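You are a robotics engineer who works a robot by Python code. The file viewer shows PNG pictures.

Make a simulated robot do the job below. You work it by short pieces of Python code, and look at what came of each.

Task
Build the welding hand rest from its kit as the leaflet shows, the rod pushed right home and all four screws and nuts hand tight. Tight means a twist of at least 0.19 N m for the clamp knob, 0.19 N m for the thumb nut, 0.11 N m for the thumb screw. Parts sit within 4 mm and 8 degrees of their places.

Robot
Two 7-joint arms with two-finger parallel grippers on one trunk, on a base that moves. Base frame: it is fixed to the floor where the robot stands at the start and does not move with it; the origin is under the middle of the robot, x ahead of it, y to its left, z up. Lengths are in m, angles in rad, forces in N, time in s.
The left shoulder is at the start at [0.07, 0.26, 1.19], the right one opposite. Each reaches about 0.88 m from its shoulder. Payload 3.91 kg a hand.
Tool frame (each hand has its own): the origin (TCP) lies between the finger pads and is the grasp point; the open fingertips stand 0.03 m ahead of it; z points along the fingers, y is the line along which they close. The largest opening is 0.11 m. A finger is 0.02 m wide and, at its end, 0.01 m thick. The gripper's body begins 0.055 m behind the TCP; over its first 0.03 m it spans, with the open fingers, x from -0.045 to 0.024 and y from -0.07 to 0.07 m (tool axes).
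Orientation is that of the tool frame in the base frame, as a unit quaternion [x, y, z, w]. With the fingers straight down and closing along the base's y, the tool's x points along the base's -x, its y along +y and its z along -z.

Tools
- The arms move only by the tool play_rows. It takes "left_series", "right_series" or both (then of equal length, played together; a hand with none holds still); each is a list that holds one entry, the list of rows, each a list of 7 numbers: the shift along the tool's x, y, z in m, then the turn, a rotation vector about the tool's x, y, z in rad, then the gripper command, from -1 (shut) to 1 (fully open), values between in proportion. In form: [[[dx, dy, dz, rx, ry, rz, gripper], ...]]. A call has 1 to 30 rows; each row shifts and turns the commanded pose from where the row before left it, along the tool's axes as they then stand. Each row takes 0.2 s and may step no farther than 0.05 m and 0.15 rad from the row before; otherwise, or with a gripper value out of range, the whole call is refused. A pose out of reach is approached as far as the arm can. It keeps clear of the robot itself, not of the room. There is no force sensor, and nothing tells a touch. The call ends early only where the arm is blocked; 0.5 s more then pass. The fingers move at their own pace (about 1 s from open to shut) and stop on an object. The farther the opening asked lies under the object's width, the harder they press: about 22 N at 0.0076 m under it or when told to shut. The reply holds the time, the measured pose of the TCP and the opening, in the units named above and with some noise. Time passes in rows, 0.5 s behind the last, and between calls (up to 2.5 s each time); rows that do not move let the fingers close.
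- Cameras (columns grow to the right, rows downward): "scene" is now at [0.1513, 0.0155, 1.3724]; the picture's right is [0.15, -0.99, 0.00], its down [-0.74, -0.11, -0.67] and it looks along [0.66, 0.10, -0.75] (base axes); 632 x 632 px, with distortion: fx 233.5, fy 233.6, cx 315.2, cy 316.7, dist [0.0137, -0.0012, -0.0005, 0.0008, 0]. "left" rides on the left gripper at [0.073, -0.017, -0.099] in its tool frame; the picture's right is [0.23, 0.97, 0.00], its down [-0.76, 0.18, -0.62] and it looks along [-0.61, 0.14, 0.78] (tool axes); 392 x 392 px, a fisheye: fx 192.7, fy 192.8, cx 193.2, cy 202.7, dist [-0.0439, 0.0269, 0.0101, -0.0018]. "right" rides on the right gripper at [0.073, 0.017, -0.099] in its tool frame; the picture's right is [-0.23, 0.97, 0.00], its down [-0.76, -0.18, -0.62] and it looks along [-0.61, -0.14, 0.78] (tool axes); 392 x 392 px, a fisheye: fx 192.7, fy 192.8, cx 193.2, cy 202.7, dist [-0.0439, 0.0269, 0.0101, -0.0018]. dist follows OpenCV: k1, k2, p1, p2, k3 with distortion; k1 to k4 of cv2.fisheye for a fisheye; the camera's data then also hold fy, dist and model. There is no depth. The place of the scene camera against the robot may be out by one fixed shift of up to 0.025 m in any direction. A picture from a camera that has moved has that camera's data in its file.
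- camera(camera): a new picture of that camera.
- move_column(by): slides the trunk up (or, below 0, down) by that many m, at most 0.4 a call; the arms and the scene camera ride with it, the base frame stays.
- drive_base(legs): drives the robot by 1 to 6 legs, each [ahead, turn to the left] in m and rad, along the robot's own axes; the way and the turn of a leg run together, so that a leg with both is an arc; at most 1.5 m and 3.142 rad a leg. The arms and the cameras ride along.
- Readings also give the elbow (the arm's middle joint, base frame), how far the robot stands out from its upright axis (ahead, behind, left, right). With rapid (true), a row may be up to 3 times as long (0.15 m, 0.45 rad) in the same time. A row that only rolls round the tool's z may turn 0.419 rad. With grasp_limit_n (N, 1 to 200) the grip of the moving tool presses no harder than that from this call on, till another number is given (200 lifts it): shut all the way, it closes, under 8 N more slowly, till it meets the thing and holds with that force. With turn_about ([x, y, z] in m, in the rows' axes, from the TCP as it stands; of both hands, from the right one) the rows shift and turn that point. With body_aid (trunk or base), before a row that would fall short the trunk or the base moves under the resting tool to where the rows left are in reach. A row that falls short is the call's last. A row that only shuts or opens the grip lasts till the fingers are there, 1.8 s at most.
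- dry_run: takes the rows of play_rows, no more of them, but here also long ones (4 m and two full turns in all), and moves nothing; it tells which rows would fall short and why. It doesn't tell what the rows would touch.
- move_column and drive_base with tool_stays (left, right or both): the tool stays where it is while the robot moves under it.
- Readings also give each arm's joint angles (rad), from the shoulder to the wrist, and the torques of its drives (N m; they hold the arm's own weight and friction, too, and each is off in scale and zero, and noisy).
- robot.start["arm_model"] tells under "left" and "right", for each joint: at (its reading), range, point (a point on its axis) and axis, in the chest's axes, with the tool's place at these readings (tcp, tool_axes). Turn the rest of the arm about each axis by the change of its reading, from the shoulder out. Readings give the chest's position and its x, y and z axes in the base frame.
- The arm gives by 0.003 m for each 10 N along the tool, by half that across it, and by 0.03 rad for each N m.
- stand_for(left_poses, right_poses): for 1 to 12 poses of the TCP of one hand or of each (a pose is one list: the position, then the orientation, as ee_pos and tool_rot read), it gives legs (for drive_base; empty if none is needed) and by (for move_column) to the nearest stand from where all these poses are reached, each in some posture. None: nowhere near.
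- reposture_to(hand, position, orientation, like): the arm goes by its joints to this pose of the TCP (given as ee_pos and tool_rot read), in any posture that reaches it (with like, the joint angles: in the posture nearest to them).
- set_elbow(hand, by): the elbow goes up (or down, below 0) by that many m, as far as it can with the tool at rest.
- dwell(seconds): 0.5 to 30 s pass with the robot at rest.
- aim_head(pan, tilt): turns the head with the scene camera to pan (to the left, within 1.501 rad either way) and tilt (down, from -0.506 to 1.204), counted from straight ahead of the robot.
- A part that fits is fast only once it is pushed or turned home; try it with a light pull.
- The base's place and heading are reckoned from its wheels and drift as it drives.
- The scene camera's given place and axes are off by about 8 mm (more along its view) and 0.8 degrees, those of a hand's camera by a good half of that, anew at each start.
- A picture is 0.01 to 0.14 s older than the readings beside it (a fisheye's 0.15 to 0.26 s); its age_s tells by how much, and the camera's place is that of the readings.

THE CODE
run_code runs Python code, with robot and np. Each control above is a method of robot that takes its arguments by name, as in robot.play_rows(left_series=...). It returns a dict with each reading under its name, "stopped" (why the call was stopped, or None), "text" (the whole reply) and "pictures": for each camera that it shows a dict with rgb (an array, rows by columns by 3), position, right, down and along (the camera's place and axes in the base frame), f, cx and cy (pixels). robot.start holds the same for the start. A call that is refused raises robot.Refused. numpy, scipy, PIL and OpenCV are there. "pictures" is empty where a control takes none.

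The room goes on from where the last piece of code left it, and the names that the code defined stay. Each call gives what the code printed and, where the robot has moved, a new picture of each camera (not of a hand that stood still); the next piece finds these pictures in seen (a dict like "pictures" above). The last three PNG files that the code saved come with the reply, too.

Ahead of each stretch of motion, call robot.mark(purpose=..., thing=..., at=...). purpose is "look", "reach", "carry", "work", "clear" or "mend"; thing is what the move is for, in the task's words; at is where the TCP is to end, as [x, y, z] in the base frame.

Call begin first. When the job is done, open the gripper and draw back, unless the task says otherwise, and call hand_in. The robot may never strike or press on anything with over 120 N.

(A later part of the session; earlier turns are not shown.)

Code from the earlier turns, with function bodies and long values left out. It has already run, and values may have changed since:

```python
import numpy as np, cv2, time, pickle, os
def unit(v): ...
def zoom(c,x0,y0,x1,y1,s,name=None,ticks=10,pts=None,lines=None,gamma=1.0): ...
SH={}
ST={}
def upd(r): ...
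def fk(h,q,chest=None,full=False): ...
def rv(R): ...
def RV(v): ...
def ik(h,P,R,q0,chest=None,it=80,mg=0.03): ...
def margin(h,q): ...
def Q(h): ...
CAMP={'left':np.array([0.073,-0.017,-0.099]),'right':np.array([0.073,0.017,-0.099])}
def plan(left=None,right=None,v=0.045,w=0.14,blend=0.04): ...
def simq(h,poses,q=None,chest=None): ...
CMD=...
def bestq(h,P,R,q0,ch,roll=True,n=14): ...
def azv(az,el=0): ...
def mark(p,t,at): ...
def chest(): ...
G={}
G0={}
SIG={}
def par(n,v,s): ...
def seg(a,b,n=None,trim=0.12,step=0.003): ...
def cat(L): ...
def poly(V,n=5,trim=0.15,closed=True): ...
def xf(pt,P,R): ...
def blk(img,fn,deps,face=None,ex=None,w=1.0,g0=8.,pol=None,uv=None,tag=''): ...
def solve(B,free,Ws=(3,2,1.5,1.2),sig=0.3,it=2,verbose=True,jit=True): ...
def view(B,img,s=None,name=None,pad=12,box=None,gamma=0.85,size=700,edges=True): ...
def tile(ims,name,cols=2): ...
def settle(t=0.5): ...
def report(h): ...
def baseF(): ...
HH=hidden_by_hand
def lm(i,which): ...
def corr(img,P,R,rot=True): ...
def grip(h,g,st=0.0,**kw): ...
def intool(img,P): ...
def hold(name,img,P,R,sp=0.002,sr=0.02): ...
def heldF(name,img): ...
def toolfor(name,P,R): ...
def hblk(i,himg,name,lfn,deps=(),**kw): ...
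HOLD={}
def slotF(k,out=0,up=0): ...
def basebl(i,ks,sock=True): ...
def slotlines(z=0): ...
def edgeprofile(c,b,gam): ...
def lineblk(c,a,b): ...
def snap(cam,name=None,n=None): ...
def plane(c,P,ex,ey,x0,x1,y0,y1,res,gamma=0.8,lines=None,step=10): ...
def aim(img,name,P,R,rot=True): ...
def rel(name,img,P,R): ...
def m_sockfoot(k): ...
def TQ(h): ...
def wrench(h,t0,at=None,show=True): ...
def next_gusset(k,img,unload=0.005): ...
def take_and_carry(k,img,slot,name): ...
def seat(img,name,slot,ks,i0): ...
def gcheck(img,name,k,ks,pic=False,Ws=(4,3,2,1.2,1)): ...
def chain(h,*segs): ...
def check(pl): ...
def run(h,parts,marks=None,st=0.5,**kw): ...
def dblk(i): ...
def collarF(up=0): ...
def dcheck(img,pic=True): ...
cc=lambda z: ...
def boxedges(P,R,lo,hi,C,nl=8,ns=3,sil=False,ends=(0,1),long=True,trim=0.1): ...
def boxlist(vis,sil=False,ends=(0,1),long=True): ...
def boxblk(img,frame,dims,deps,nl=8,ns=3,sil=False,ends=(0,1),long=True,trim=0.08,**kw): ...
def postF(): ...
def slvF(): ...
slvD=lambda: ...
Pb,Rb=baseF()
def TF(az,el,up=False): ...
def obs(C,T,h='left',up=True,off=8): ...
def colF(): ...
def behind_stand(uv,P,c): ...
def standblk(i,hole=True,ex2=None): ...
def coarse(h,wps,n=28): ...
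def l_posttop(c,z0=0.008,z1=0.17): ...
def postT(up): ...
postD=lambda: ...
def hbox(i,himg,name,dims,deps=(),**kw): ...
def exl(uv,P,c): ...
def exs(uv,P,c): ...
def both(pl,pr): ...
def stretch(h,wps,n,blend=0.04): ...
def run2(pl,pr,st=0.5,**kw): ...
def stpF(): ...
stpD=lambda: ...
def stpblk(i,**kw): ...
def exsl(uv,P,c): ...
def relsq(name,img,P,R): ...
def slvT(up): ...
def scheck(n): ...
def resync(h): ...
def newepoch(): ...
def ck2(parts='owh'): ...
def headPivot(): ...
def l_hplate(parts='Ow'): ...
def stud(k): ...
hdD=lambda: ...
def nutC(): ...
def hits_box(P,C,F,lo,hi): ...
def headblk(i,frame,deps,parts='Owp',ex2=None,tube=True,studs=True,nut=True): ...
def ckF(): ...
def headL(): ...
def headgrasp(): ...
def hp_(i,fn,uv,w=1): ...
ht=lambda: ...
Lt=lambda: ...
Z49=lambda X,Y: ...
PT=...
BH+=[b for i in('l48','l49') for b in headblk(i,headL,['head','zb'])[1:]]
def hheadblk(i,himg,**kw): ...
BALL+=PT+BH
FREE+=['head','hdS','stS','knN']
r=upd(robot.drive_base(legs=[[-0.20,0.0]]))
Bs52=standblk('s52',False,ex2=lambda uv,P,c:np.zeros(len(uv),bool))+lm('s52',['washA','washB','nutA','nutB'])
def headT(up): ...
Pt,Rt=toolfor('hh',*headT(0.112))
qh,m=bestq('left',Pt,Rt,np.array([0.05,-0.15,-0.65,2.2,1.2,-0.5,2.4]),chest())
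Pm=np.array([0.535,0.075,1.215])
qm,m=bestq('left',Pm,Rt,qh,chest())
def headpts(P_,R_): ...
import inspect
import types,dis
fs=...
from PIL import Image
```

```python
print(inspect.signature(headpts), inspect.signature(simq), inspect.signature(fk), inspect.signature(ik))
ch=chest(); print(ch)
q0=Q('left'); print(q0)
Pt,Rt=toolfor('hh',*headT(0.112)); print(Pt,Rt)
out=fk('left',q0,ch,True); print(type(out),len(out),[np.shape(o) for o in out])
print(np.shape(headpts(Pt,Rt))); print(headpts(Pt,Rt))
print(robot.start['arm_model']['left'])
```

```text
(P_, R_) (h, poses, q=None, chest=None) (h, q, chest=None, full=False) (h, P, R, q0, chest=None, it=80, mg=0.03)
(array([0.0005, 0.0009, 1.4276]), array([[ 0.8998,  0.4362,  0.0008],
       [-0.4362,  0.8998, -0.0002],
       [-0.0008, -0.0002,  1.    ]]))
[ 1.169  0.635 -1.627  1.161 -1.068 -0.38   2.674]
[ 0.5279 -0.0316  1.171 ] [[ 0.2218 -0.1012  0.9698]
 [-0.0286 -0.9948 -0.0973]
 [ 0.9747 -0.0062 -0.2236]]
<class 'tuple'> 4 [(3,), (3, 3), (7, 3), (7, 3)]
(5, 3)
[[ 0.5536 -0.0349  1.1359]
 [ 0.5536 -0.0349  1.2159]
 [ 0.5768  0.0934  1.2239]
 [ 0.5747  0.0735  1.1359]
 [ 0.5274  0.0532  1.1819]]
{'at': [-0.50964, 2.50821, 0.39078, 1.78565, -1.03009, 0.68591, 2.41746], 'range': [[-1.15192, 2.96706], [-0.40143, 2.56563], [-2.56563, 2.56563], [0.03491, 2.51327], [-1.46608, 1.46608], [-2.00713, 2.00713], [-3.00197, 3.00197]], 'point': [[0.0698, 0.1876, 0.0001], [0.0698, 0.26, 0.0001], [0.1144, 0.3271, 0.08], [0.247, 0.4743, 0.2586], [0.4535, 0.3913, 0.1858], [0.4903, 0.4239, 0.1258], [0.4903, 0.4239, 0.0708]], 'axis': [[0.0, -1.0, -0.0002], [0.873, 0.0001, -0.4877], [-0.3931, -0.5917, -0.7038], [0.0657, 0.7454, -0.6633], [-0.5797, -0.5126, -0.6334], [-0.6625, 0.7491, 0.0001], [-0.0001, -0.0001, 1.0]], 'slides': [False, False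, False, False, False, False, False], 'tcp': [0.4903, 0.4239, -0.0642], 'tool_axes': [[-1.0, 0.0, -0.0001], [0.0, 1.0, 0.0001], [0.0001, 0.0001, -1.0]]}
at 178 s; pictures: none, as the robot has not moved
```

```python
from scipy.optimize import minimize
from scipy.interpolate import CubicSpline
def dseg(P,a,b):
    a=np.array(a,float);b=np.array(b,float);t=np.clip(((P-a)@(b-a))/((b-a)@(b-a)),0,1);return np.linalg.norm(P-a-t[:,None]*(b-a),axis=1)
def handpts(h,P,R,g=0.03):
    s=-1 if h=='left' else 1
    L=[[x,y*(g/2+0.01),z] for x in(-.01,.01) for y in(-1,1) for z in(0.03,-0.01,-0.05)]
    L+=[[x,y,z] for x in(-.045,.024) for y in(-.07,0,.07) for z in(-.055,-.085)]
    L+=[[x,s*0.017+y,z] for x in(0.073+0.033,) for y in(-.03,.03) for z in(-.08,-.13)]
    return P+np.array(L)@R.T
LA=np.array([0.62,0.558,0.82]);LB=np.array([0.734,0.152,0.82]);LU=np.array([np.cos(np.radians(15.7))*np.sin(np.radians(28)),np.sin(np.radians(15.7))*np.sin(np.radians(28)),np.cos(np.radians(28))])
def dleaf(X):
    e=unit(LB-LA);s=np.clip((X-LA)@e,0,np.linalg.norm(LB-LA));t=np.clip((X-LA)@LU,0,0.31);return np.linalg.norm(X-LA-s[:,None]*e-t[:,None]*LU,axis=1)
Pb,Rb=baseF()
def clr(X):
    return np.minimum(np.minimum(dseg(X,Pb,Pb+[0,0,0.2932])-0.018,dleaf(X)),X[:,2]-0.86)
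qh,_=None,None
r=ik('left',Pt,Rt,np.array([0.01,-0.17,-0.63,2.28,1.25,-0.49,2.29]),ch); print(r)
Ph,Rh=toolfor('hh',*headT(0.135))
print(bestq('left',Ph,Rh,np.array([0.01,-0.17,-0.63,2.28,1.25,-0.49,2.29]),ch))
print(Pb,Rb)
```

```text
(array([ 0.0138, -0.167 , -0.6286,  2.2801,  1.2477, -0.4923,  2.2931]), np.float64(9.195319930924188e-06))
(array([ 0.0471, -0.2275, -0.6101,  2.3354,  1.2823, -0.5139,  2.1607]), np.float64(0.17392652691079383))
[ 0.5536 -0.0349  0.8305] [[ 0.9948  0.1019  0.    ]
 [-0.1019  0.9948 -0.    ]
 [-0.      0.      1.    ]]
at 178 s; pictures: none, as the robot has not moved
```

```python
qh=ik('left',Pt,Rt,np.array([0.01,-0.17,-0.63,2.28,1.25,-0.49,2.29]),ch)[0]
def pathq(x,n=40):
    vq=x.reshape(-1,7); K=np.vstack([q0,vq,qh]); t=np.linspace(0,1,len(K))
    return CubicSpline(t,K,bc_type='natural')(np.linspace(0,1,n))
def evalp(qs,show=False):
    c=[];PR=[]
    for q in qs:
        P,R=fk('left',q,ch)[:2]; hp=headpts(P,R)
        X=np.vstack([handpts('left',P,R),hp,(hp[0]+hp[3])/2,(hp[1]+hp[2])/2]); c.append(clr(X).min()); PR.append((P,R))
    return np.array(c),PR
def cost(x):
    qs=pathq(x,22); c,PR=evalp(qs); t=np.linspace(0,1,22)
    need=np.minimum(0.055,-0.006+0.35*(1-t)); need=np.minimum(need,0.02+0.5*t)
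    m=np.array([margin('left',q) for q in qs])
    Ps=np.array([p for p,_ in PR])
    dR=[np.linalg.norm(rv(PR[i][1].T@PR[i+1][1])) for i in range(len(PR)-1)]
    return 3e3*np.sum(np.maximum(need-c,0)**2)+200*np.sum(np.maximum(0.2-m,0)**2)+21*np.sum(np.diff(qs,axis=0)**2)*0.1+21*np.sum(np.diff(Ps,axis=0)**2)*10+21*np.sum(np.square(dR))*0.05
x0=np.vstack([q0+(qh-q0)*k/3 for k in (1,2)]).ravel()
o=minimize(cost,x0,method='L-BFGS-B',options=dict(maxiter=60))
qs=pathq(o.x,25); c,PR=evalp(qs)
for q,cc_,(P,R) in zip(qs,c,PR): print(np.round(q,2),round(margin('left',q),2),'clr',round(cc_,3),np.round(P,3),np.round(R[:,2],2),np.round(R[:,0],2))
```

```text
Traceback (most recent call last):
  File "code104", line 21, in <module>
    for q,cc_,(P,R) in zip(qs,c,PR): print(np.round(q,2),round(margin('left',q),2),'clr',round(cc_,3),np.round(P,3),np.round(R[:,2],2),np.round(R[:,0],2))
                                                         ~~~~~^^^^^^^^^^^^^^^^^^^^
TypeError: type numpy.ndarray doesn't define __round__ method
at 178 s; pictures: none, as the robot has not moved
```

```python
for q,cc_,(P,R) in zip(qs,c,PR): print(np.round(q,2),round(margin('left',q).min(),2),'clr',round(cc_,3),np.round(P,3),np.round(R[:,2],2),np.round(R[:,0],2))
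```

```text
[ 1.17  0.64 -1.63  1.16 -1.07 -0.38  2.67] 0.33 clr 0.037 [0.702 0.083 0.943] [ 0.22  0.04 -0.97] [-0.96 -0.17 -0.22]
[ 1.15  0.68 -1.58  1.19 -0.96 -0.38  2.69] 0.31 clr 0.041 [0.717 0.073 0.949] [ 0.27 -0.05 -0.96] [-0.93 -0.26 -0.25]
[ 1.12  0.71 -1.53  1.22 -0.85 -0.38  2.7 ] 0.3 clr 0.049 [0.734 0.065 0.959] [ 0.33 -0.14 -0.93] [-0.9  -0.35 -0.27]
[ 1.09  0.75 -1.48  1.24 -0.75 -0.39  2.72] 0.29 clr 0.059 [0.751 0.057 0.974] [ 0.4  -0.22 -0.89] [-0.86 -0.43 -0.28]
[ 1.07  0.78 -1.43  1.27 -0.64 -0.4   2.73] 0.27 clr 0.069 [0.767 0.048 0.991] [ 0.47 -0.29 -0.83] [-0.81 -0.51 -0.28]
[ 1.04  0.8  -1.38  1.31 -0.53 -0.41  2.73] 0.27 clr 0.077 [0.78  0.038 1.012] [ 0.54 -0.36 -0.77] [-0.77 -0.58 -0.27]
[ 1.    0.81 -1.33  1.34 -0.43 -0.43  2.74] 0.27 clr 0.076 [0.79  0.024 1.034] [ 0.6  -0.41 -0.69] [-0.73 -0.64 -0.25]
[ 0.97  0.81 -1.28  1.39 -0.32 -0.46  2.73] 0.27 clr 0.07 [0.796 0.007 1.056] [ 0.65 -0.46 -0.61] [-0.69 -0.69 -0.22]
[ 0.93  0.8  -1.22  1.43 -0.22 -0.49  2.72] 0.28 clr 0.061 [ 0.795 -0.014  1.079] [ 0.69 -0.5  -0.52] [-0.66 -0.73 -0.18]
[ 0.88  0.77 -1.16  1.48 -0.12 -0.54  2.71] 0.29 clr 0.054 [ 0.788 -0.039  1.101] [ 0.73 -0.53 -0.44] [-0.63 -0.77 -0.12]
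[ 0.83  0.72 -1.1   1.54 -0.02 -0.58  2.69] 0.32 clr 0.057 [ 0.776 -0.066  1.122] [ 0.75 -0.55 -0.36] [-0.6  -0.79 -0.05]
[ 0.77  0.67 -1.04  1.6   0.08 -0.64  2.66] 0.34 clr 0.073 [ 0.758 -0.091  1.141] [ 0.77 -0.56 -0.29] [-0.58 -0.81  0.04]
[ 0.72  0.61 -0.99  1.66  0.18 -0.69  2.63] 0.37 clr 0.079 [ 0.737 -0.113  1.158] [ 0.79 -0.57 -0.24] [-0.55 -0.82  0.15]
[ 0.66  0.54 -0.93  1.72  0.28 -0.73  2.6 ] 0.4 clr 0.077 [ 0.715 -0.13   1.172] [ 0.8  -0.57 -0.2 ] [-0.51 -0.81  0.27]
[ 0.6   0.47 -0.88  1.78  0.37 -0.77  2.56] 0.44 clr 0.06 [ 0.692 -0.143  1.184] [ 0.81 -0.56 -0.17] [-0.47 -0.79  0.39]
[ 0.54  0.39 -0.83  1.84  0.46 -0.8   2.53] 0.47 clr 0.052 [ 0.67  -0.15   1.194] [ 0.82 -0.55 -0.15] [-0.41 -0.75  0.51]
[ 0.48  0.32 -0.79  1.9   0.56 -0.81  2.5 ] 0.5 clr 0.056 [ 0.649 -0.152  1.201] [ 0.83 -0.54 -0.14] [-0.35 -0.7   0.63]
[ 0.42  0.25 -0.75  1.95  0.65 -0.81  2.47] 0.53 clr 0.057 [ 0.63  -0.15   1.206] [ 0.84 -0.52 -0.12] [-0.28 -0.63  0.73]
[ 0.36  0.19 -0.72  2.    0.73 -0.8   2.44] 0.51 clr 0.053 [ 0.614 -0.143  1.209] [ 0.86 -0.5  -0.11] [-0.21 -0.55  0.81]
[ 0.3   0.12 -0.7   2.05  0.82 -0.76  2.41] 0.46 clr 0.053 [ 0.599 -0.133  1.209] [ 0.88 -0.46 -0.1 ] [-0.14 -0.46  0.87]
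[ 0.24  0.06 -0.68  2.1   0.91 -0.72  2.39] 0.41 clr 0.049 [ 0.586 -0.119  1.208] [ 0.9  -0.41 -0.1 ] [-0.07 -0.37  0.92]
[ 0.18  0.   -0.66  2.15  0.99 -0.67  2.36] 0.37 clr 0.045 [ 0.573 -0.101  1.203] [ 0.93 -0.35 -0.11] [ 0.01 -0.29  0.96]
[ 0.13 -0.05 -0.65  2.19  1.08 -0.62  2.34] 0.32 clr 0.047 [ 0.559 -0.08   1.196] [ 0.95 -0.28 -0.13] [ 0.08 -0.2   0.98]
[ 0.07 -0.11 -0.64  2.24  1.16 -0.56  2.32] 0.28 clr 0.024 [ 0.545 -0.057  1.185] [ 0.97 -0.19 -0.17] [ 0.15 -0.11  0.98]
[ 0.01 -0.17 -0.63  2.28  1.25 -0.49  2.29] 0.22 clr -0.006 [ 0.528 -0.032  1.171] [ 0.97 -0.1  -0.22] [ 0.22 -0.03  0.97]
at 178 s; pictures: none, as the robot has not moved
```

```python
a_,b_=Rb[:,0],Rb[:,1]; UP=np.array([0,0,1.])
def campose_tool(h,C,R):
    return np.array(C)-R@np.array([0.073,-0.017 if h=='left' else 0.017,-0.099])
for az,el,d,dz in [(84,-28,0.24,1.15),(74,-28,0.23,1.15),(70,-35,0.23,1.16),(60,-35,0.23,1.16)]:
    R=TF(az,el); C=Pb-azv(az-8)*d; C[2]=dz; P=campose_tool('right',C,R)
    pl=plan(right=[(P,R,0.10)])
    sq_=simq('right',pl['right']); 
    print(az,el,np.round(P,3),len(pl['right']),type(sq_), np.round(sq_[-1] if not isinstance(sq_,tuple) else sq_[0][-1],2))
```

```text
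84 -28 [ 0.525 -0.149  1.168] 13 <class 'numpy.ndarray'> [ 1.17  0.11 -1.1   1.09 -1.19  0.39  0.54  0.  ]
74 -28 [ 0.51  -0.133  1.168] 13 <class 'numpy.ndarray'> [ 1.03  0.18 -0.99  1.41 -1.09  0.12  0.78  0.  ]
70 -35 [ 0.504 -0.128  1.163] 13 <class 'numpy.ndarray'> [ 1.03  0.16 -0.99  1.49 -1.14 -0.05  0.9   0.  ]
60 -35 [ 0.488 -0.118  1.163] 13 <class 'numpy.ndarray'> [ 0.95  0.19 -0.97  1.69 -1.09 -0.28  1.09  0.  ]
at 178 s; pictures: none, as the robot has not moved
```

```python
Pt,Rt=toolfor('hh',*headT(0.116))
qh=ik('left',Pt,Rt,qh,ch)[0]
def cost(x):
    qs=pathq(x,22); c,PR=evalp(qs); t=np.linspace(0,1,22)
    need=np.minimum(0.05,-0.002+0.3*(1-t)); need=np.minimum(need,0.02+0.5*t)
    m=np.array([margin('left',q) for q in qs])
    Ps=np.array([p for p,_ in PR])
    dR=[np.linalg.norm(rv(PR[i][1].T@PR[i+1][1])) for i in range(len(PR)-1)]
    return 3e3*np.sum(np.maximum(need-c,0)**2)+200*np.sum(np.maximum(0.2-m,0)**2)+21*np.sum(np.diff(qs,axis=0)**2)*0.1+21*np.sum(np.diff(Ps,axis=0)**2)*10+21*np.sum(np.square(dR))*0.05+100*np.sum(np.maximum(-0.07-Ps[:,1],0)**2)
o=minimize(cost,o.x,method='L-BFGS-B',options=dict(maxiter=80))
qs=pathq(o.x,25); c,PR=evalp(qs)
for q,cc_,(P,R) in list(zip(qs,c,PR))[::2]: print(np.round(q,2),round(margin('left',q).min(),2),'clr',round(cc_,3),np.round(P,3),np.round(R[:,2],2),np.round(R[:,0],2))
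wl=[(P,R,0.0,0.01) for P,R in PR[2:-1:2]]+[(Pt,Rt,0.0)]
pl=plan(left=wl,v=0.035,w=0.13)['left']; print(len(pl))
sl=simq('left',pl); print(np.round(sl[::3],2)); print(sl[-1])
Ro=TF(84,-28); Co=Pb-azv(78)*0.25; Co[2]=1.15; Po=campose_tool('right',Co,Ro); print(Po)
pr=stretch('right',[(Po,Ro,0.06)],len(pl))
dm=[]
for (P,R,g),(P2,R2,g2) in zip(pl,pr):
    X=np.vstack([handpts('left',P,R),headpts(P,R)]); Y=handpts('right',P2,R2,g2); dm.append(np.linalg.norm(X[:,None]-Y[None],axis=2).min())
print(np.round(dm,3))
try: check({'left':pl,'right':pr}); print('ok')
except Exception as e: print(e)
```

```text
[ 1.17  0.64 -1.63  1.16 -1.07 -0.38  2.67] 0.33 clr 0.037 [0.702 0.083 0.943] [ 0.22  0.04 -0.97] [-0.96 -0.17 -0.22]
[ 1.09  0.78 -1.52  1.34 -0.85 -0.46  2.69] 0.32 clr 0.048 [0.716 0.083 0.96 ] [ 0.35 -0.13 -0.93] [-0.9 -0.3 -0.3]
[ 1.01  0.91 -1.41  1.51 -0.64 -0.54  2.7 ] 0.3 clr 0.056 [0.731 0.083 1.   ] [ 0.5  -0.26 -0.82] [-0.82 -0.46 -0.35]
[ 0.93  1.   -1.3   1.68 -0.42 -0.62  2.72] 0.28 clr 0.057 [0.738 0.078 1.056] [ 0.64 -0.36 -0.68] [-0.71 -0.61 -0.35]
[ 0.83  1.05 -1.18  1.84 -0.2  -0.7   2.75] 0.26 clr 0.06 [0.732 0.061 1.118] [ 0.74 -0.44 -0.51] [-0.62 -0.75 -0.25]
[ 0.72  1.04 -1.06  1.98  0.03 -0.78  2.78] 0.23 clr 0.058 [0.713 0.035 1.177] [ 0.8  -0.49 -0.34] [-0.54 -0.84 -0.05]
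[ 0.61  0.97 -0.95  2.1   0.25 -0.85  2.8 ] 0.2 clr 0.07 [0.685 0.011 1.224] [ 0.83 -0.52 -0.2 ] [-0.48 -0.85  0.23]
[ 0.5   0.85 -0.84  2.2   0.47 -0.89  2.8 ] 0.2 clr 0.075 [ 0.657 -0.005  1.254] [ 0.84 -0.53 -0.1 ] [-0.4  -0.75  0.53]
[ 0.39  0.69 -0.76  2.27  0.66 -0.89  2.77] 0.23 clr 0.055 [ 0.632 -0.013  1.265] [ 0.86 -0.5  -0.04] [-0.3  -0.57  0.76]
[ 0.29  0.5  -0.7   2.31  0.83 -0.84  2.69] 0.21 clr 0.048 [ 0.61  -0.019  1.259] [ 0.89 -0.45 -0.01] [-0.19 -0.38  0.9 ]
[ 0.19  0.29 -0.66  2.32  0.98 -0.75  2.57] 0.2 clr 0.053 [ 0.589 -0.023  1.239] [ 0.93 -0.37 -0.02] [-0.07 -0.22  0.97]
[ 0.11  0.06 -0.64  2.31  1.12 -0.63  2.43] 0.21 clr 0.05 [ 0.563 -0.027  1.21 ] [ 0.97 -0.24 -0.09] [ 0.06 -0.1   0.99]
[ 0.02 -0.18 -0.63  2.29  1.25 -0.5   2.27] 0.21 clr -0.002 [ 0.528 -0.032  1.175] [ 0.97 -0.1  -0.22] [ 0.22 -0.03  0.97]
28
[[ 1.16  0.67 -1.61  1.21 -1.02 -0.4   2.69  0.  ]
 [ 1.09  0.86 -1.53  1.45 -0.71 -0.49  2.73  0.  ]
 [ 1.03  1.01 -1.46  1.68 -0.39 -0.6   2.78  0.  ]
 [ 0.97  1.08 -1.39  1.88 -0.07 -0.72  2.83  0.  ]
 [ 0.9   1.07 -1.34  2.04  0.25 -0.82  2.88  0.  ]
 [ 0.8   0.99 -1.28  2.16  0.58 -0.89  2.88  0.  ]
 [ 0.68  0.86 -1.21  2.25  0.93 -0.9   2.81  0.  ]
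 [ 0.53  0.64 -1.13  2.31  1.26 -0.83  2.66  0.  ]
 [ 0.27  0.24 -0.9   2.31  1.42 -0.65  2.44  0.  ]
 [ 0.1  -0.08 -0.75  2.29  1.44 -0.5   2.27  0.  ]]
[ 0.098  -0.0814 -0.7516  2.2889  1.4361 -0.4994  2.273   0.    ]
[ 0.5312 -0.1602  1.168 ]
[0.582 0.573 0.562 0.548 0.535 0.517 0.5   0.479 0.459 0.438 0.414 0.386 0.362 0.34  0.323 0.309 0.298 0.271 0.245 0.221 0.199 0.177 0.145 0.112 0.079 0.054
 0.049 0.052]
ok
at 178 s; pictures: scene
```

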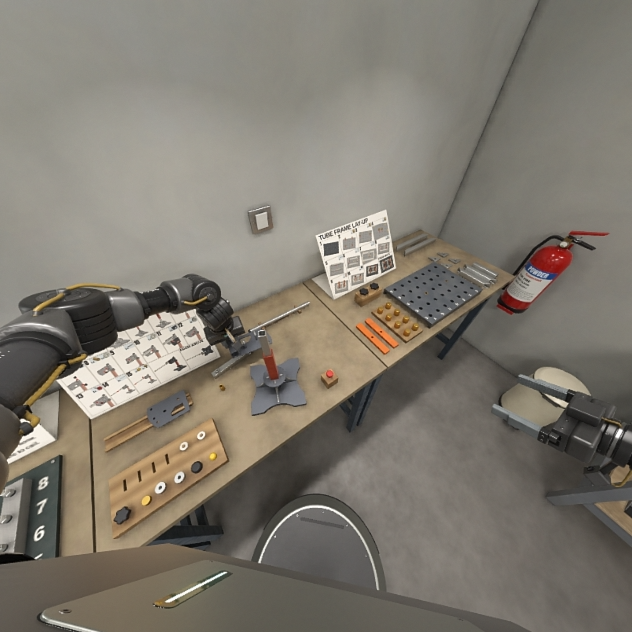

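```python
Ro=TF(84,-28); Co=Pb-azv(84)*0.265; Co[2]=1.15; Po=campose_tool('right',Co,Ro); print(Po)
pr=stretch('right',[(Po,Ro,0.06)],len(pl))
mark('carry','head',Pt)
run2(pl,pr)
snap('left','l53');snap('right','r53');snap('scene','s53')
tile([zoom(SH['l53'],0,0,392,392,2.4,ticks=0) if False else cv2.resize(np.clip(SH[k]['rgb'],0,255).astype(np.uint8),(900,900),interpolation=cv2.INTER_CUBIC) for k in('l53','r53')],'a.png',2)
```

```text
[ 0.5555 -0.1792  1.168 ]
left P [ 0.5285 -0.0299  1.176 ] err mm [0.6 1.8 1. ] (read [ 0.2 -0.1  0.5] ) rot err deg [ 0.   -0.03  0.02] gap 0.0268 
   q [ 0.08 -0.13 -0.69  2.3   1.37 -0.51  2.24] tq [12.21 -2.92 -0.41  7.68 -2.16  1.15 -0.2 ]
right P [ 0.5534 -0.1779  1.1672] err mm [-2.1  1.3 -0.8] (read [-0.2  1.4 -0.3] ) rot err deg [ 0.05  0.06 -0.07] gap 0.0599 
   q [ 1.29  0.05 -1.22  0.83 -1.21  0.57  0.43] tq [28.17 -2.04  6.48  2.69  0.72  0.95  0.01]
at 186 s; pictures: scene, right, left, a.png
```

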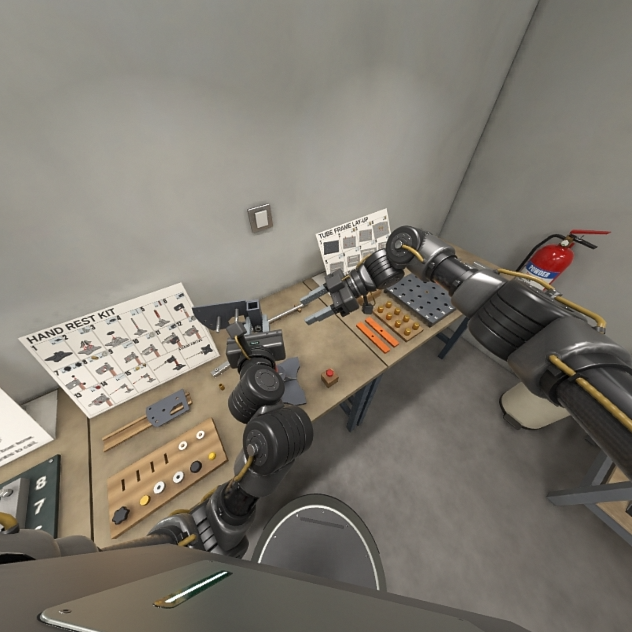

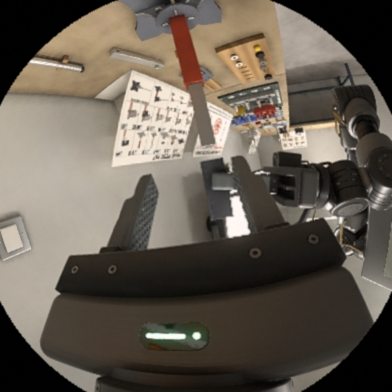

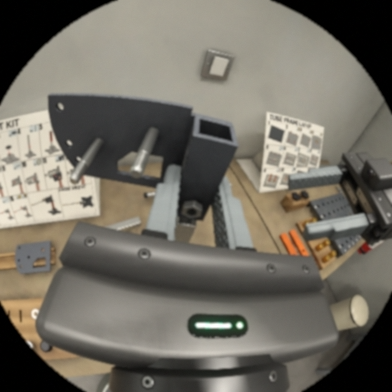

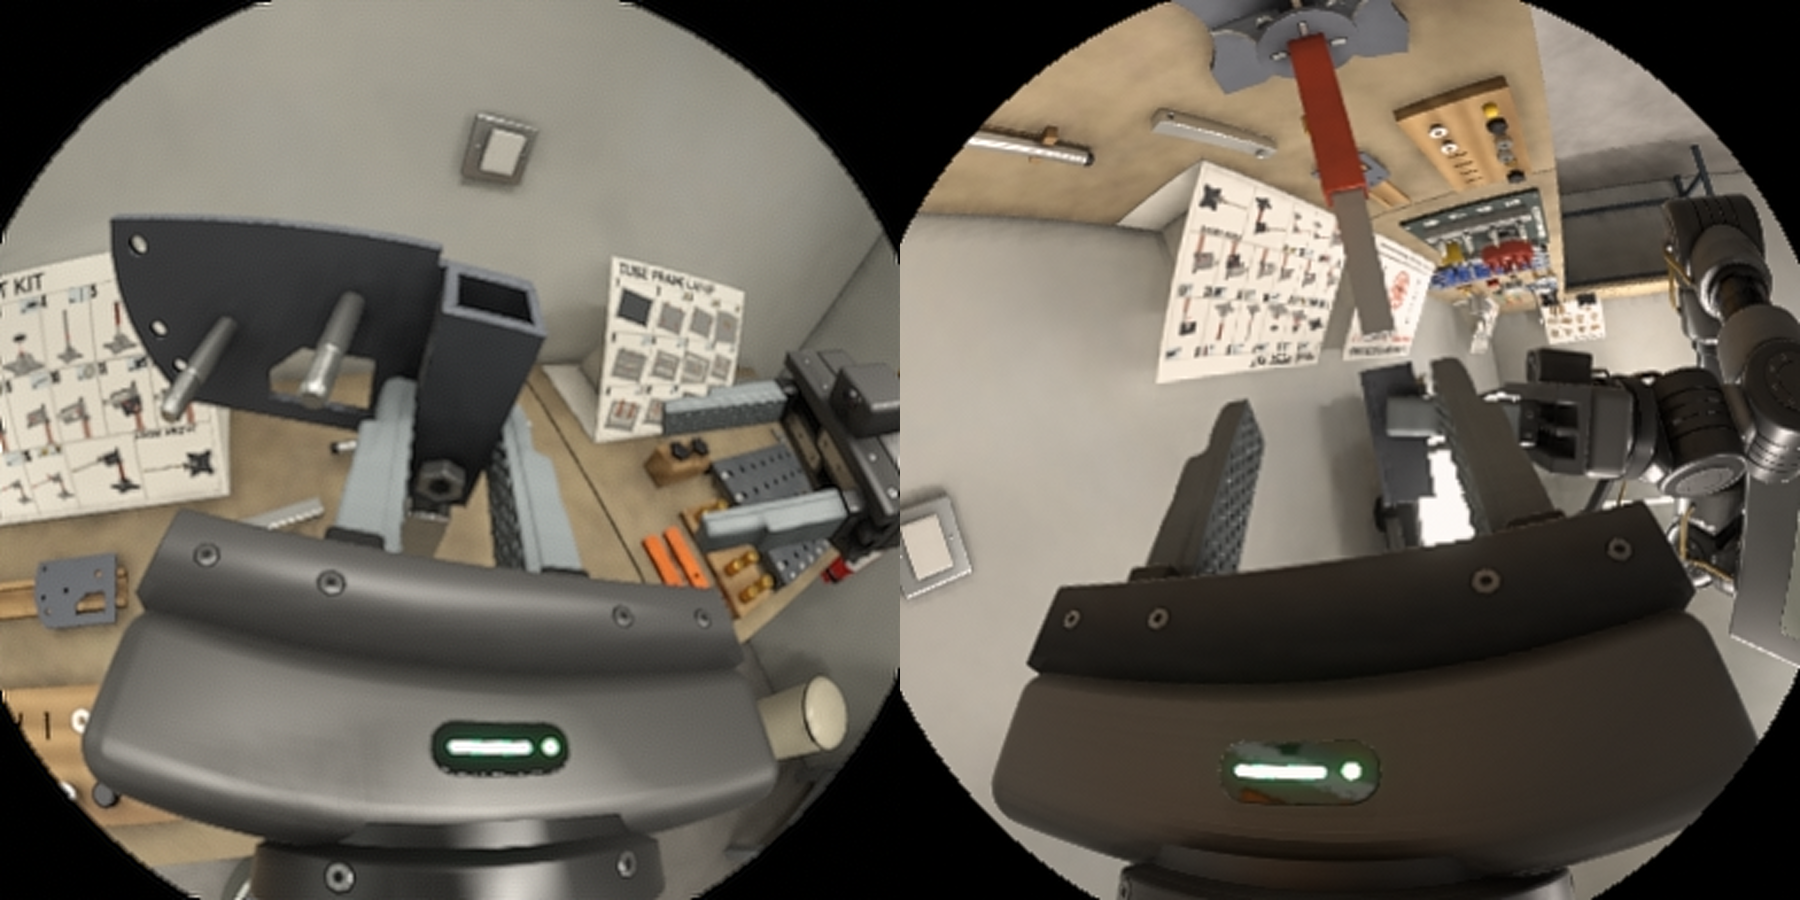

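```python
print(G['stp'],G['postS'],G['hdS'],G['stS'],G['knN'],G['hh'],G['E4'], SIG['hh'])
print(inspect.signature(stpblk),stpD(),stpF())
def fl(x): return x if isinstance(x,list) else [x]
B=fl(hheadblk('l53','l53'))+fl(hheadblk('r53','l53',parts='',studs=False,nut=False))+fl(stpblk('r53'))+fl(stpblk('l53'))+fl(standblk('r53'))
tile([view(B,'l53',box=(40,80,260,260),size=950),view(B,'r53',box=(130,0,290,240),size=950)],'a.png',2)
```

```text
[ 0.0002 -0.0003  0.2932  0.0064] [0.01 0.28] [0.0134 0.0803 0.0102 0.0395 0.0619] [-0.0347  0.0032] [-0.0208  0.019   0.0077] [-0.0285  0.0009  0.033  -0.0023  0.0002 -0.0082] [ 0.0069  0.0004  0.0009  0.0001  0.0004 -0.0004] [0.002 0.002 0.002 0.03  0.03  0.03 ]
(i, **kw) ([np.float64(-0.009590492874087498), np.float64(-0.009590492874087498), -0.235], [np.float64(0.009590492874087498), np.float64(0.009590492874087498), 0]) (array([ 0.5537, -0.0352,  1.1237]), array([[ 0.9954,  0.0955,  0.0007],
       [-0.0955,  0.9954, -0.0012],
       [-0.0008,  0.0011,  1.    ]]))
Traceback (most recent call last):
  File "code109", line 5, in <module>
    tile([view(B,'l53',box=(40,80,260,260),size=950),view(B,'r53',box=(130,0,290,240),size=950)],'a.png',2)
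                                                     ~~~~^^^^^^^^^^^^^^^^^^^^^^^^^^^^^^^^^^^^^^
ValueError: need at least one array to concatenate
at 186 s; pictures: none, as the robot has not moved
```

```python
for b in B: print({k:(v if isinstance(v,(str,float,int,tuple)) or (isinstance(v,list) and len(v)<12) else type(v).__name__) for k,v in b.items()})
dis.dis(headblk)
```

```text
LOAD_FAST                2 (c)
               CALL                     3
               BINARY_OP                7 (|)
               RETURN_VALUE

Disassembly of <code object ex at 0x7f1883ea7860, file "<string>", line 33>:
  --           COPY_FREE_VARS           2

  33           RESUME                   0

  34           LOAD_GLOBAL              1 (hdD + NULL)
               CALL                     0
               UNPACK_SEQUENCE          2
               STORE_FAST_STORE_FAST   52 (lo, hi)
               LOAD_DEREF               9 (base)
               PUSH_NULL
               LOAD_FAST_LOAD_FAST      1 (uv, P)
               LOAD_FAST                2 (c)
               CALL                     3
               LOAD_GLOBAL              3 (hits_box + NULL)
               LOAD_FAST_LOAD_FAST     18 (P, c)
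               LOAD_CONST               1 ('_C')
               BINARY_SUBSCR
               LOAD_DEREF              10 (frame)
               PUSH_NULL
               CALL                     0
               LOAD_GLOBAL              4 (np)
               LOAD_ATTR                7 (array + NULL|self)
               LOAD_FAST                3 (lo)
               CALL                     1
               LOAD_CONST               2 (0.001)
               BINARY_OP               10 (-)
               LOAD_GLOBAL              4 (np)
               LOAD_ATTR                7 (array + NULL|self)
               LOAD_FAST                4 (hi)
               CALL                     1
               LOAD_CONST               2 (0.001)
               BINARY_OP                0 (+)
               CALL                     5
               BINARY_OP                7 (|)
               STORE_FAST               5 (o)

  35           LOAD_CONST               3 ((0, 1))
               GET_ITER
       L1:     FOR_ITER                49 (to L2)
               STORE_FAST               6 (k)

  36           LOAD_GLOBAL              9 (stud + NULL)
               LOAD_FAST                6 (k)
               CALL                     1
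               UNPACK_SEQUENCE          2
               STORE_FAST_STORE_FAST  120 (a, b)
               LOAD_FAST                5 (o)
               LOAD_GLOBAL              3 (hits_box + NULL)
               LOAD_FAST_LOAD_FAST     18 (P, c)
               LOAD_CONST               1 ('_C')
               BINARY_SUBSCR
               LOAD_DEREF              10 (frame)
               PUSH_NULL
               CALL                     0
               LOAD_FAST                8 (b)
               LOAD_CONST               4 (0.004)
               BINARY_OP               10 (-)
               LOAD_FAST                7 (a)
               BUILD_LIST               0
               LOAD_CONST               5 ((-0.001, 0.004, 0.004))
               LIST_EXTEND              1
               BINARY_OP                0 (+)
               CALL                     5
               BINARY_OP               20 (|=)
               STORE_FAST               5 (o)
               JUMP_BACKWARD           51 (to L1)

  35   L2:     END_FOR
               POP_TOP

  37           LOAD_FAST                5 (o)
               RETURN_VALUE

Disassembly of <code object <lambda> at 0x7f18829f8630, file "<string>", line 38>:
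  --           COPY_FREE_VARS           2

  38           RESUME                   0
               LOAD_GLOBAL              1 (xf + NULL)
               LOAD_GLOBAL              3 (l_hplate + NULL)
               LOAD_DEREF               2 (parts)
               CALL                     1
               BUILD_LIST               1
               LOAD_DEREF               1 (frame)
               PUSH_NULL
               CALL                     0
               LIST_EXTEND              1
               CALL_INTRINSIC_1         6 (INTRINSIC_LIST_TO_TUPLE)
               CALL_FUNCTION_EX         0
               RETURN_VALUE

Disassembly of <code object fn at 0x7f1882b3c5a0, file "<string>", line 41>:
  --           COPY_FREE_VARS           1

  41           RESUME                   0

  42           LOAD_DEREF               4 (frame)
               PUSH_NULL
               CALL                     0
               UNPACK_SEQUENCE          2
               STORE_FAST_STORE_FAST   18 (Po, Ro)
               LOAD_GLOBAL              1 (cat + NULL)
               LOAD_CONST               1 ((0, 1))
               GET_ITER
               LOAD_FAST_AND_CLEAR      3 (k)
               SWAP                     2
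       L1:     BUILD_LIST               0
               SWAP                     2
               GET_ITER
       L2:     FOR_ITER                87 (to L3)
               STORE_FAST               3 (k)
               LOAD_GLOBAL              3 (cylsil + NULL)
               LOAD_FAST_LOAD_FAST     18 (Po, Ro)
               LOAD_GLOBAL              5 (stud + NULL)
               LOAD_FAST                3 (k)
               CALL                     1
               LOAD_CONST               2 (0)
               BINARY_SUBSCR
               LOAD_CONST               3 (0.45)
               BINARY_OP                5 (*)
               LOAD_GLOBAL              5 (stud + NULL)
               LOAD_FAST                3 (k)
               CALL                     1
               LOAD_CONST               4 (1)
               BINARY_SUBSCR
               LOAD_CONST               5 (0.55)
               BINARY_OP                5 (*)
               BINARY_OP                0 (+)
               BINARY_OP                4 (@)
               BINARY_OP                0 (+)
               LOAD_FAST_LOAD_FAST     18 (Po, Ro)
               LOAD_GLOBAL              5 (stud + NULL)
               LOAD_FAST                3 (k)
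               CALL                     1
               LOAD_CONST               4 (1)
               BINARY_SUBSCR
               BINARY_OP                4 (@)
               BINARY_OP                0 (+)
               LOAD_GLOBAL              6 (G)
               LOAD_CONST               6 ('stS')
               BINARY_SUBSCR
               LOAD_CONST               4 (1)
               BINARY_SUBSCR
               LOAD_FAST                0 (c)
               LOAD_CONST               7 ('_C')
               BINARY_SUBSCR
               LOAD_CONST               8 (4)
               LOAD_CONST               9 (0.15)
               CALL                     6
               LIST_APPEND              2
               JUMP_BACKWARD           89 (to L2)
       L3:     END_FOR
               POP_TOP
       L4:     SWAP                     2
               STORE_FAST               3 (k)
               CALL                     1
               RETURN_VALUE

  --   L5:     SWAP                     2
               POP_TOP

  42           SWAP                     2
               STORE_FAST               3 (k)
               RERAISE                  0
ExceptionTable:
  L1 to L4 -> L5 [4]

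Disassembly of <code object <lambda> at 0x7f1882afe760, file "<string>", line 44>:
  --           COPY_FREE_VARS           1

  44           RESUME                   0
               LOAD_GLOBAL              1 (xf + NULL)
               LOAD_GLOBAL              3 (circ + NULL)
               LOAD_GLOBAL              5 (nutC + NULL)
               CALL                     0
               LOAD_GLOBAL              6 (G)
               LOAD_CONST               1 ('knN')
               BINARY_SUBSCR
               LOAD_CONST               2 (2)
               BINARY_SUBSCR
               LOAD_CONST               3 (10)
               LOAD_CONST               4 ((-1, 0, 0))
               CALL                     4
               BUILD_LIST               1
               LOAD_DEREF               1 (frame)
               PUSH_NULL
               CALL                     0
               LIST_EXTEND              1
               CALL_INTRINSIC_1         6 (INTRINSIC_LIST_TO_TUPLE)
               CALL_FUNCTION_EX         0
               RETURN_VALUE
at 186 s; pictures: none, as the robot has not moved
```

```python
B=fl(hheadblk('l53','l53'))+fl(hbox('r53','l53','hh',hdD,deps=['hdS'],sil=True,ex=HH))+fl(stpblk('r53',ex=HH))+fl(stpblk('l53',ex=HH))+fl(standblk('r53'))
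tile([view(B,'l53',box=(40,80,260,260),size=950),view(B,'r53',box=(130,0,290,240),size=950)],'a.png',2)
```

```text
at 186 s; pictures: a.png
```

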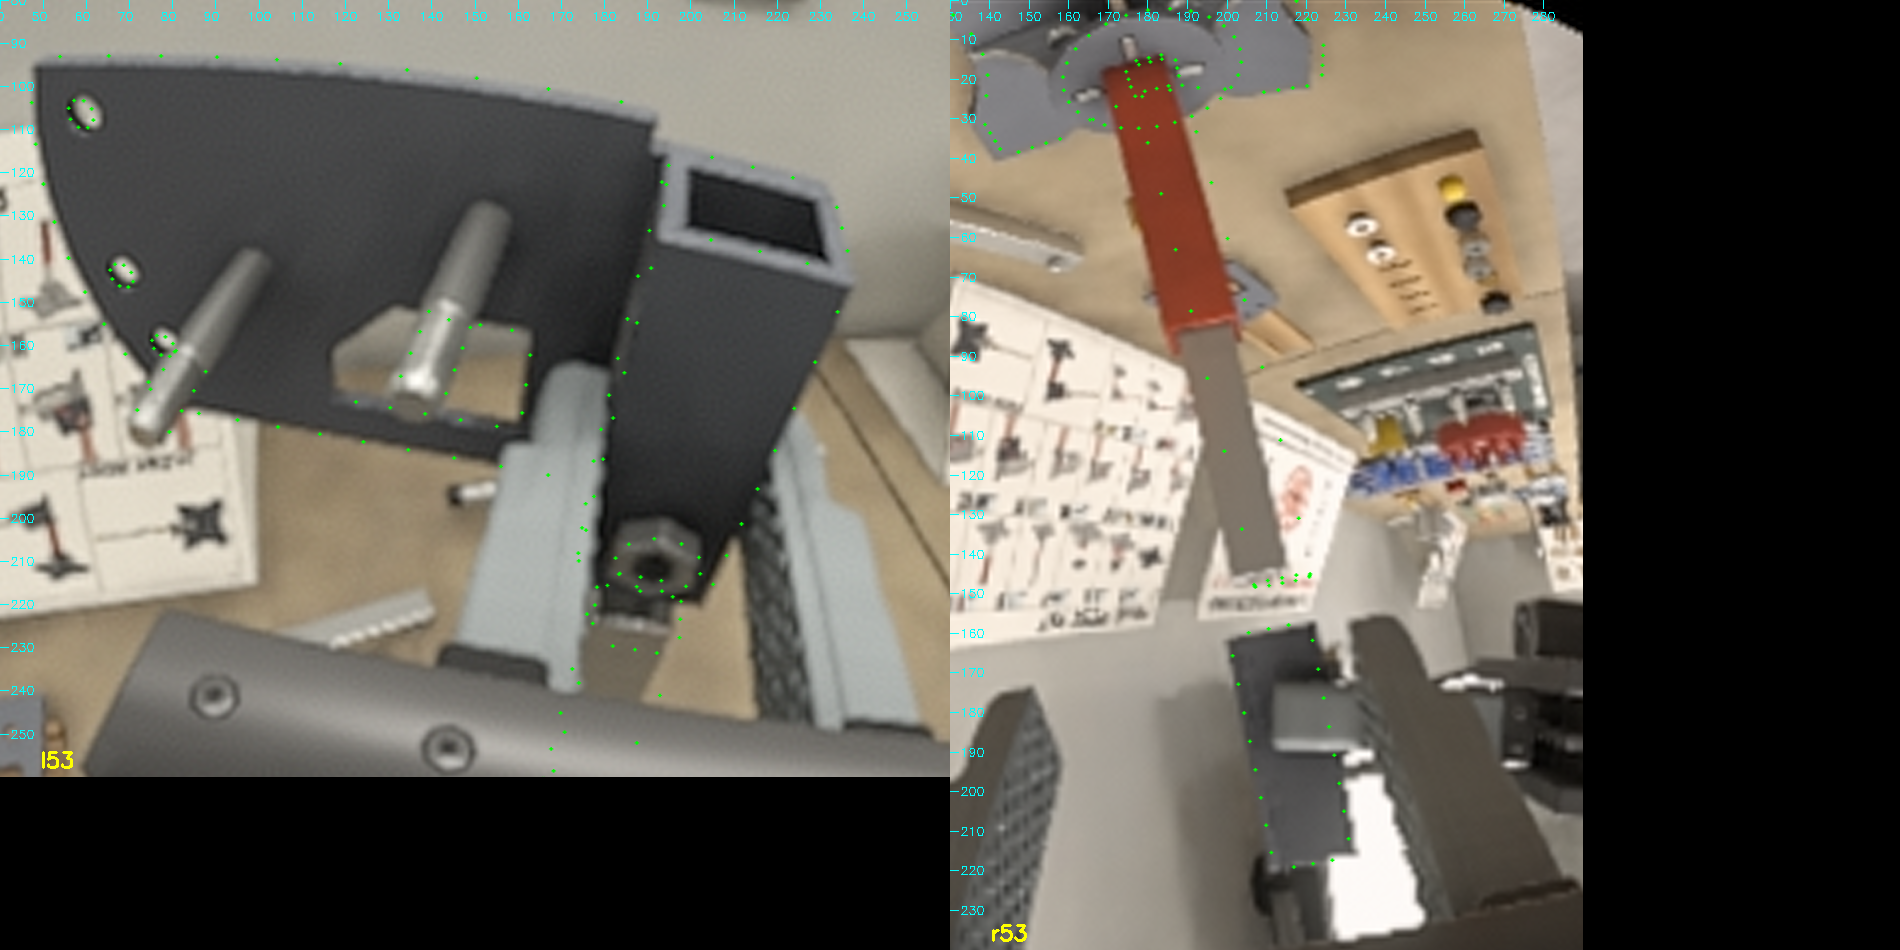

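```python
G['E4']=np.zeros(6); G0['E4']=np.zeros(6); print(SIG['E4'])
par('hdI',np.array([0.0102]),np.array([0.001]))
def hF(himg): return heldF('hh',himg)
def tubeblk(i,frame,deps,top=True,inner=True,longs=((-1,-1),),bottom=False,ex=HH,z0=0.1):
    def fn(c):
        h,L=G['hdS'][:2]; o=[]
        if top: o.append(poly([[-h,-h,L],[h,-h,L],[h,h,L],[-h,h,L]],4,0.15))
        if inner: k=G['hdI'][0]; o.append(poly([[-k,-k,L],[k,-k,L],[k,k,L],[-k,k,L]],4,0.15))
        for sx,sy in longs: o.append(seg([sx*h,sy*h,z0*L],[sx*h,sy*h,L],10,0.05))
        if bottom: o.append(seg([-h,-h,0],[-h,-h*0.5,0],2,0.2))
        return xf(cat(o),*frame())
    return blk(i,fn,list(deps)+['hdS','hdI'],ex=ex)
def postfront(i):
    def fn(c):
        h=-stpD()[0][0]
        return xf(cat([seg([-h,-h,0],[-h,h,0],4,0.15),seg([-h,-h,0],[-h,-h,-0.035],6,0.1),seg([-h,h,0],[-h,h,-0.02],3,0.1)]),*stpF())
    return blk(i,fn,['stp','postW'],ex=HH)
Bs=fl(stpblk('r53',ex=HH,sil=True,ends=(1,)))+fl(standblk('r53',hole=False))
solve(Bs,['E4'],Ws=(5,3,2,1.2))
print(G['E4'],G['j_r53'])
Bh=fl(hheadblk('l53','l53',tube=False,nut=False))+[tubeblk('l53',lambda:hF('l53'),['hh'],bottom=True)]
solve(Bh,['hh','hdS','hdI','stS'],Ws=(3,2,1.2,1),jit=False)
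print(G['hh'],G['hdS'],G['hdI'],G['stS'])
B=Bs+Bh+fl(hbox('r53','l53','hh',hdD,deps=['hdS'],sil=True,ex=HH))+[postfront('l53')]
tile([view(B,'l53',box=(40,80,260,260),size=950),view(B,'r53',box=(130,0,290,240),size=950)],'a.png',2)
```

```text
[0.004  0.004  0.008  0.0003 0.0003 0.0003]
E4         [ 0.6  -0.67 -0.79 -0.03  0.04  0.03] +- [0.92 1.7  2.74 0.3  0.29 0.29]
  r53 post 21/25 0.60 | plate 21/56 0.22 | collar 21/28 0.29
[ 0.0006 -0.0007 -0.0008 -0.      0.      0.    ] [ 0.     -0.      0.0002 -0.0005  0.0008 -0.    ]
hh         [-30.24   0.35  34.08   0.8   -3.6   -0.31] +- [0.92 0.21 1.11 2.55 2.9  1.47]
hdS        [13.74 81.05 11.05 39.59 62.73] +- [0.13 0.73 0.92 0.22 1.13]
hdI        [10.15] +- [0.12]
stS        [-38.07   3.33] +- [5.   0.07]
  l53 hplate 49/63 0.33 | studs 16/16 0.56 |  32/44 0.32
[-0.0302  0.0004  0.0341  0.0008 -0.0036 -0.0003] [0.0137 0.0811 0.011  0.0396 0.0627] [0.0101] [-0.0381  0.0033]
at 186 s; pictures: a.png
```

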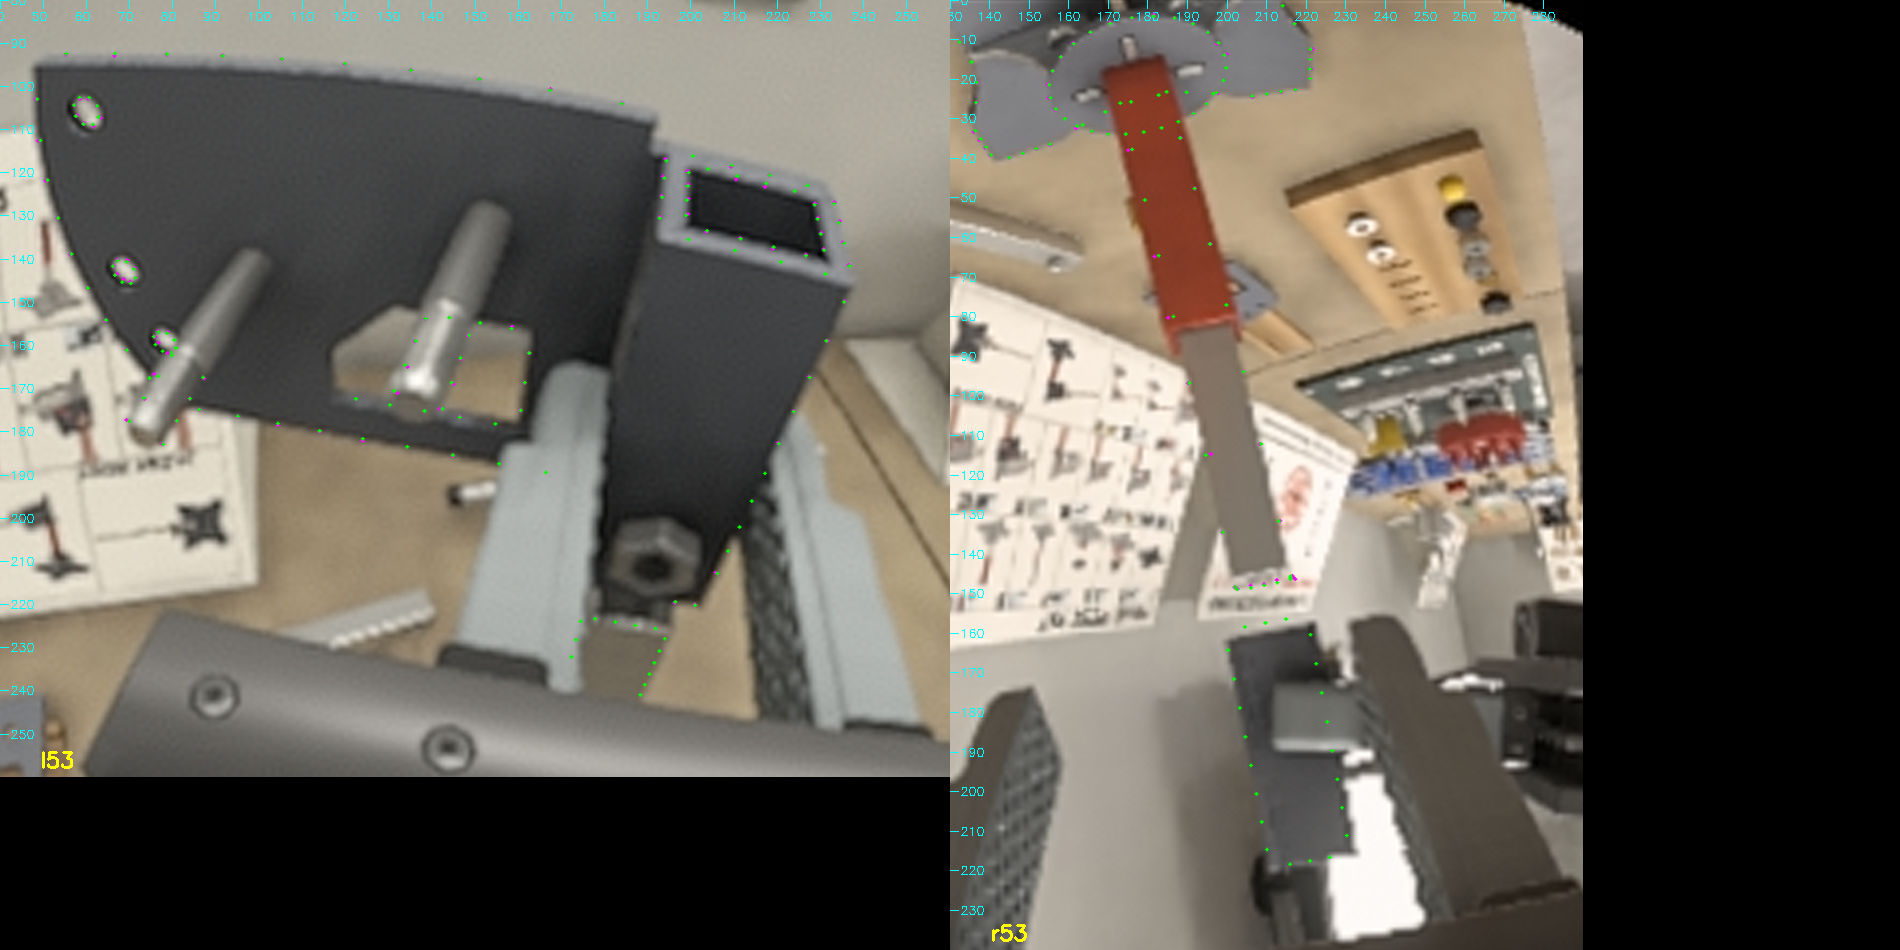

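```python
print(G0['hdS'],SIG['hdS'],G0['stS'],SIG['stS'],G0['hh'])
G0['hdS']=np.array([0.01335,0.0803,0.01015,0.0395,0.0619]); SIG['hdS']=np.array([0.0001,0.0005,0.0005,0.0005,0.0005])
G0['stS']=np.array([-0.03475,0.0032]); SIG['stS']=np.array([0.001,0.0002])
def postside(i,z0=-0.09,ex=HH):
    def dims():
        lo,hi=stpD(); return [lo[0],lo[1],z0],hi
    return boxblk(i,stpF,dims,['stp','postW'],sil=True,ends=(),nl=14,ex=ex)
def hcheck(l,r,pic=True,free=['hh']):
    B=fl(hheadblk(l,l,tube=False,nut=False))+[tubeblk(l,lambda:hF(l),['hh','j_'+l],bottom=True)]+fl(hbox(r,l,'hh',hdD,deps=['hdS'],sil=True,ex=HH))+[postfront(l),postside(r)]+fl(standblk(r,hole=False))
    solve(B,free,Ws=(2.5,1.5,1.2,1))
    rel('hh',l,*stpF())
    if pic: tile([view(B,l,box=(140,100,260,260),size=950),view(B,r,box=(160,70,270,240),size=950)],'a.png',2)
    return B
B=hcheck('l53','r53',free=['hh','hdS','hdI','stS','E4']); print(G['j_l53']*1e3,G['j_r53']*1e3)
```

```text
[0.013  0.083  0.0085 0.039  0.061 ] [0.0004 0.005  0.0015 0.003  0.005 ] [-0.038   0.0038] [0.005 0.001] [-0.029  -0.      0.0335  0.      0.      0.    ]
hh         [-29.27   0.58  34.08  -1.61  -0.87  -1.21] +- [0.28 0.14 0.35 2.28 2.56 1.44]
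hdS        [13.66 79.8  10.6  39.65 61.95] +- [0.06 0.26 0.36 0.14 0.31]
hdI        [10.05] +- [0.09]
stS        [-34.75   3.43] +- [1.   0.07]
E4         [ 0.1   0.03  0.92  0.02  0.08 -0.22] +- [0.7  1.6  2.71 0.3  0.29 0.28]
  l53 hplate 50/63 0.34 | studs 13/16 0.36 |  37/44 0.53 |  7/13 0.61
  r53  18/22 0.58 |  27/28 0.22 | plate 21/56 0.21 | collar 21/28 0.26
hh in place frame mm [ 1.5   1.35 15.21] deg [ 0.34  0.05 -0.32]
[-0.064  -0.2562 -0.0565 -0.1495  0.3073  0.0359] [ 0.0682  0.2575 -1.4906 -0.6602 -0.8379 -0.104 ]
at 186 s; pictures: a.png
```

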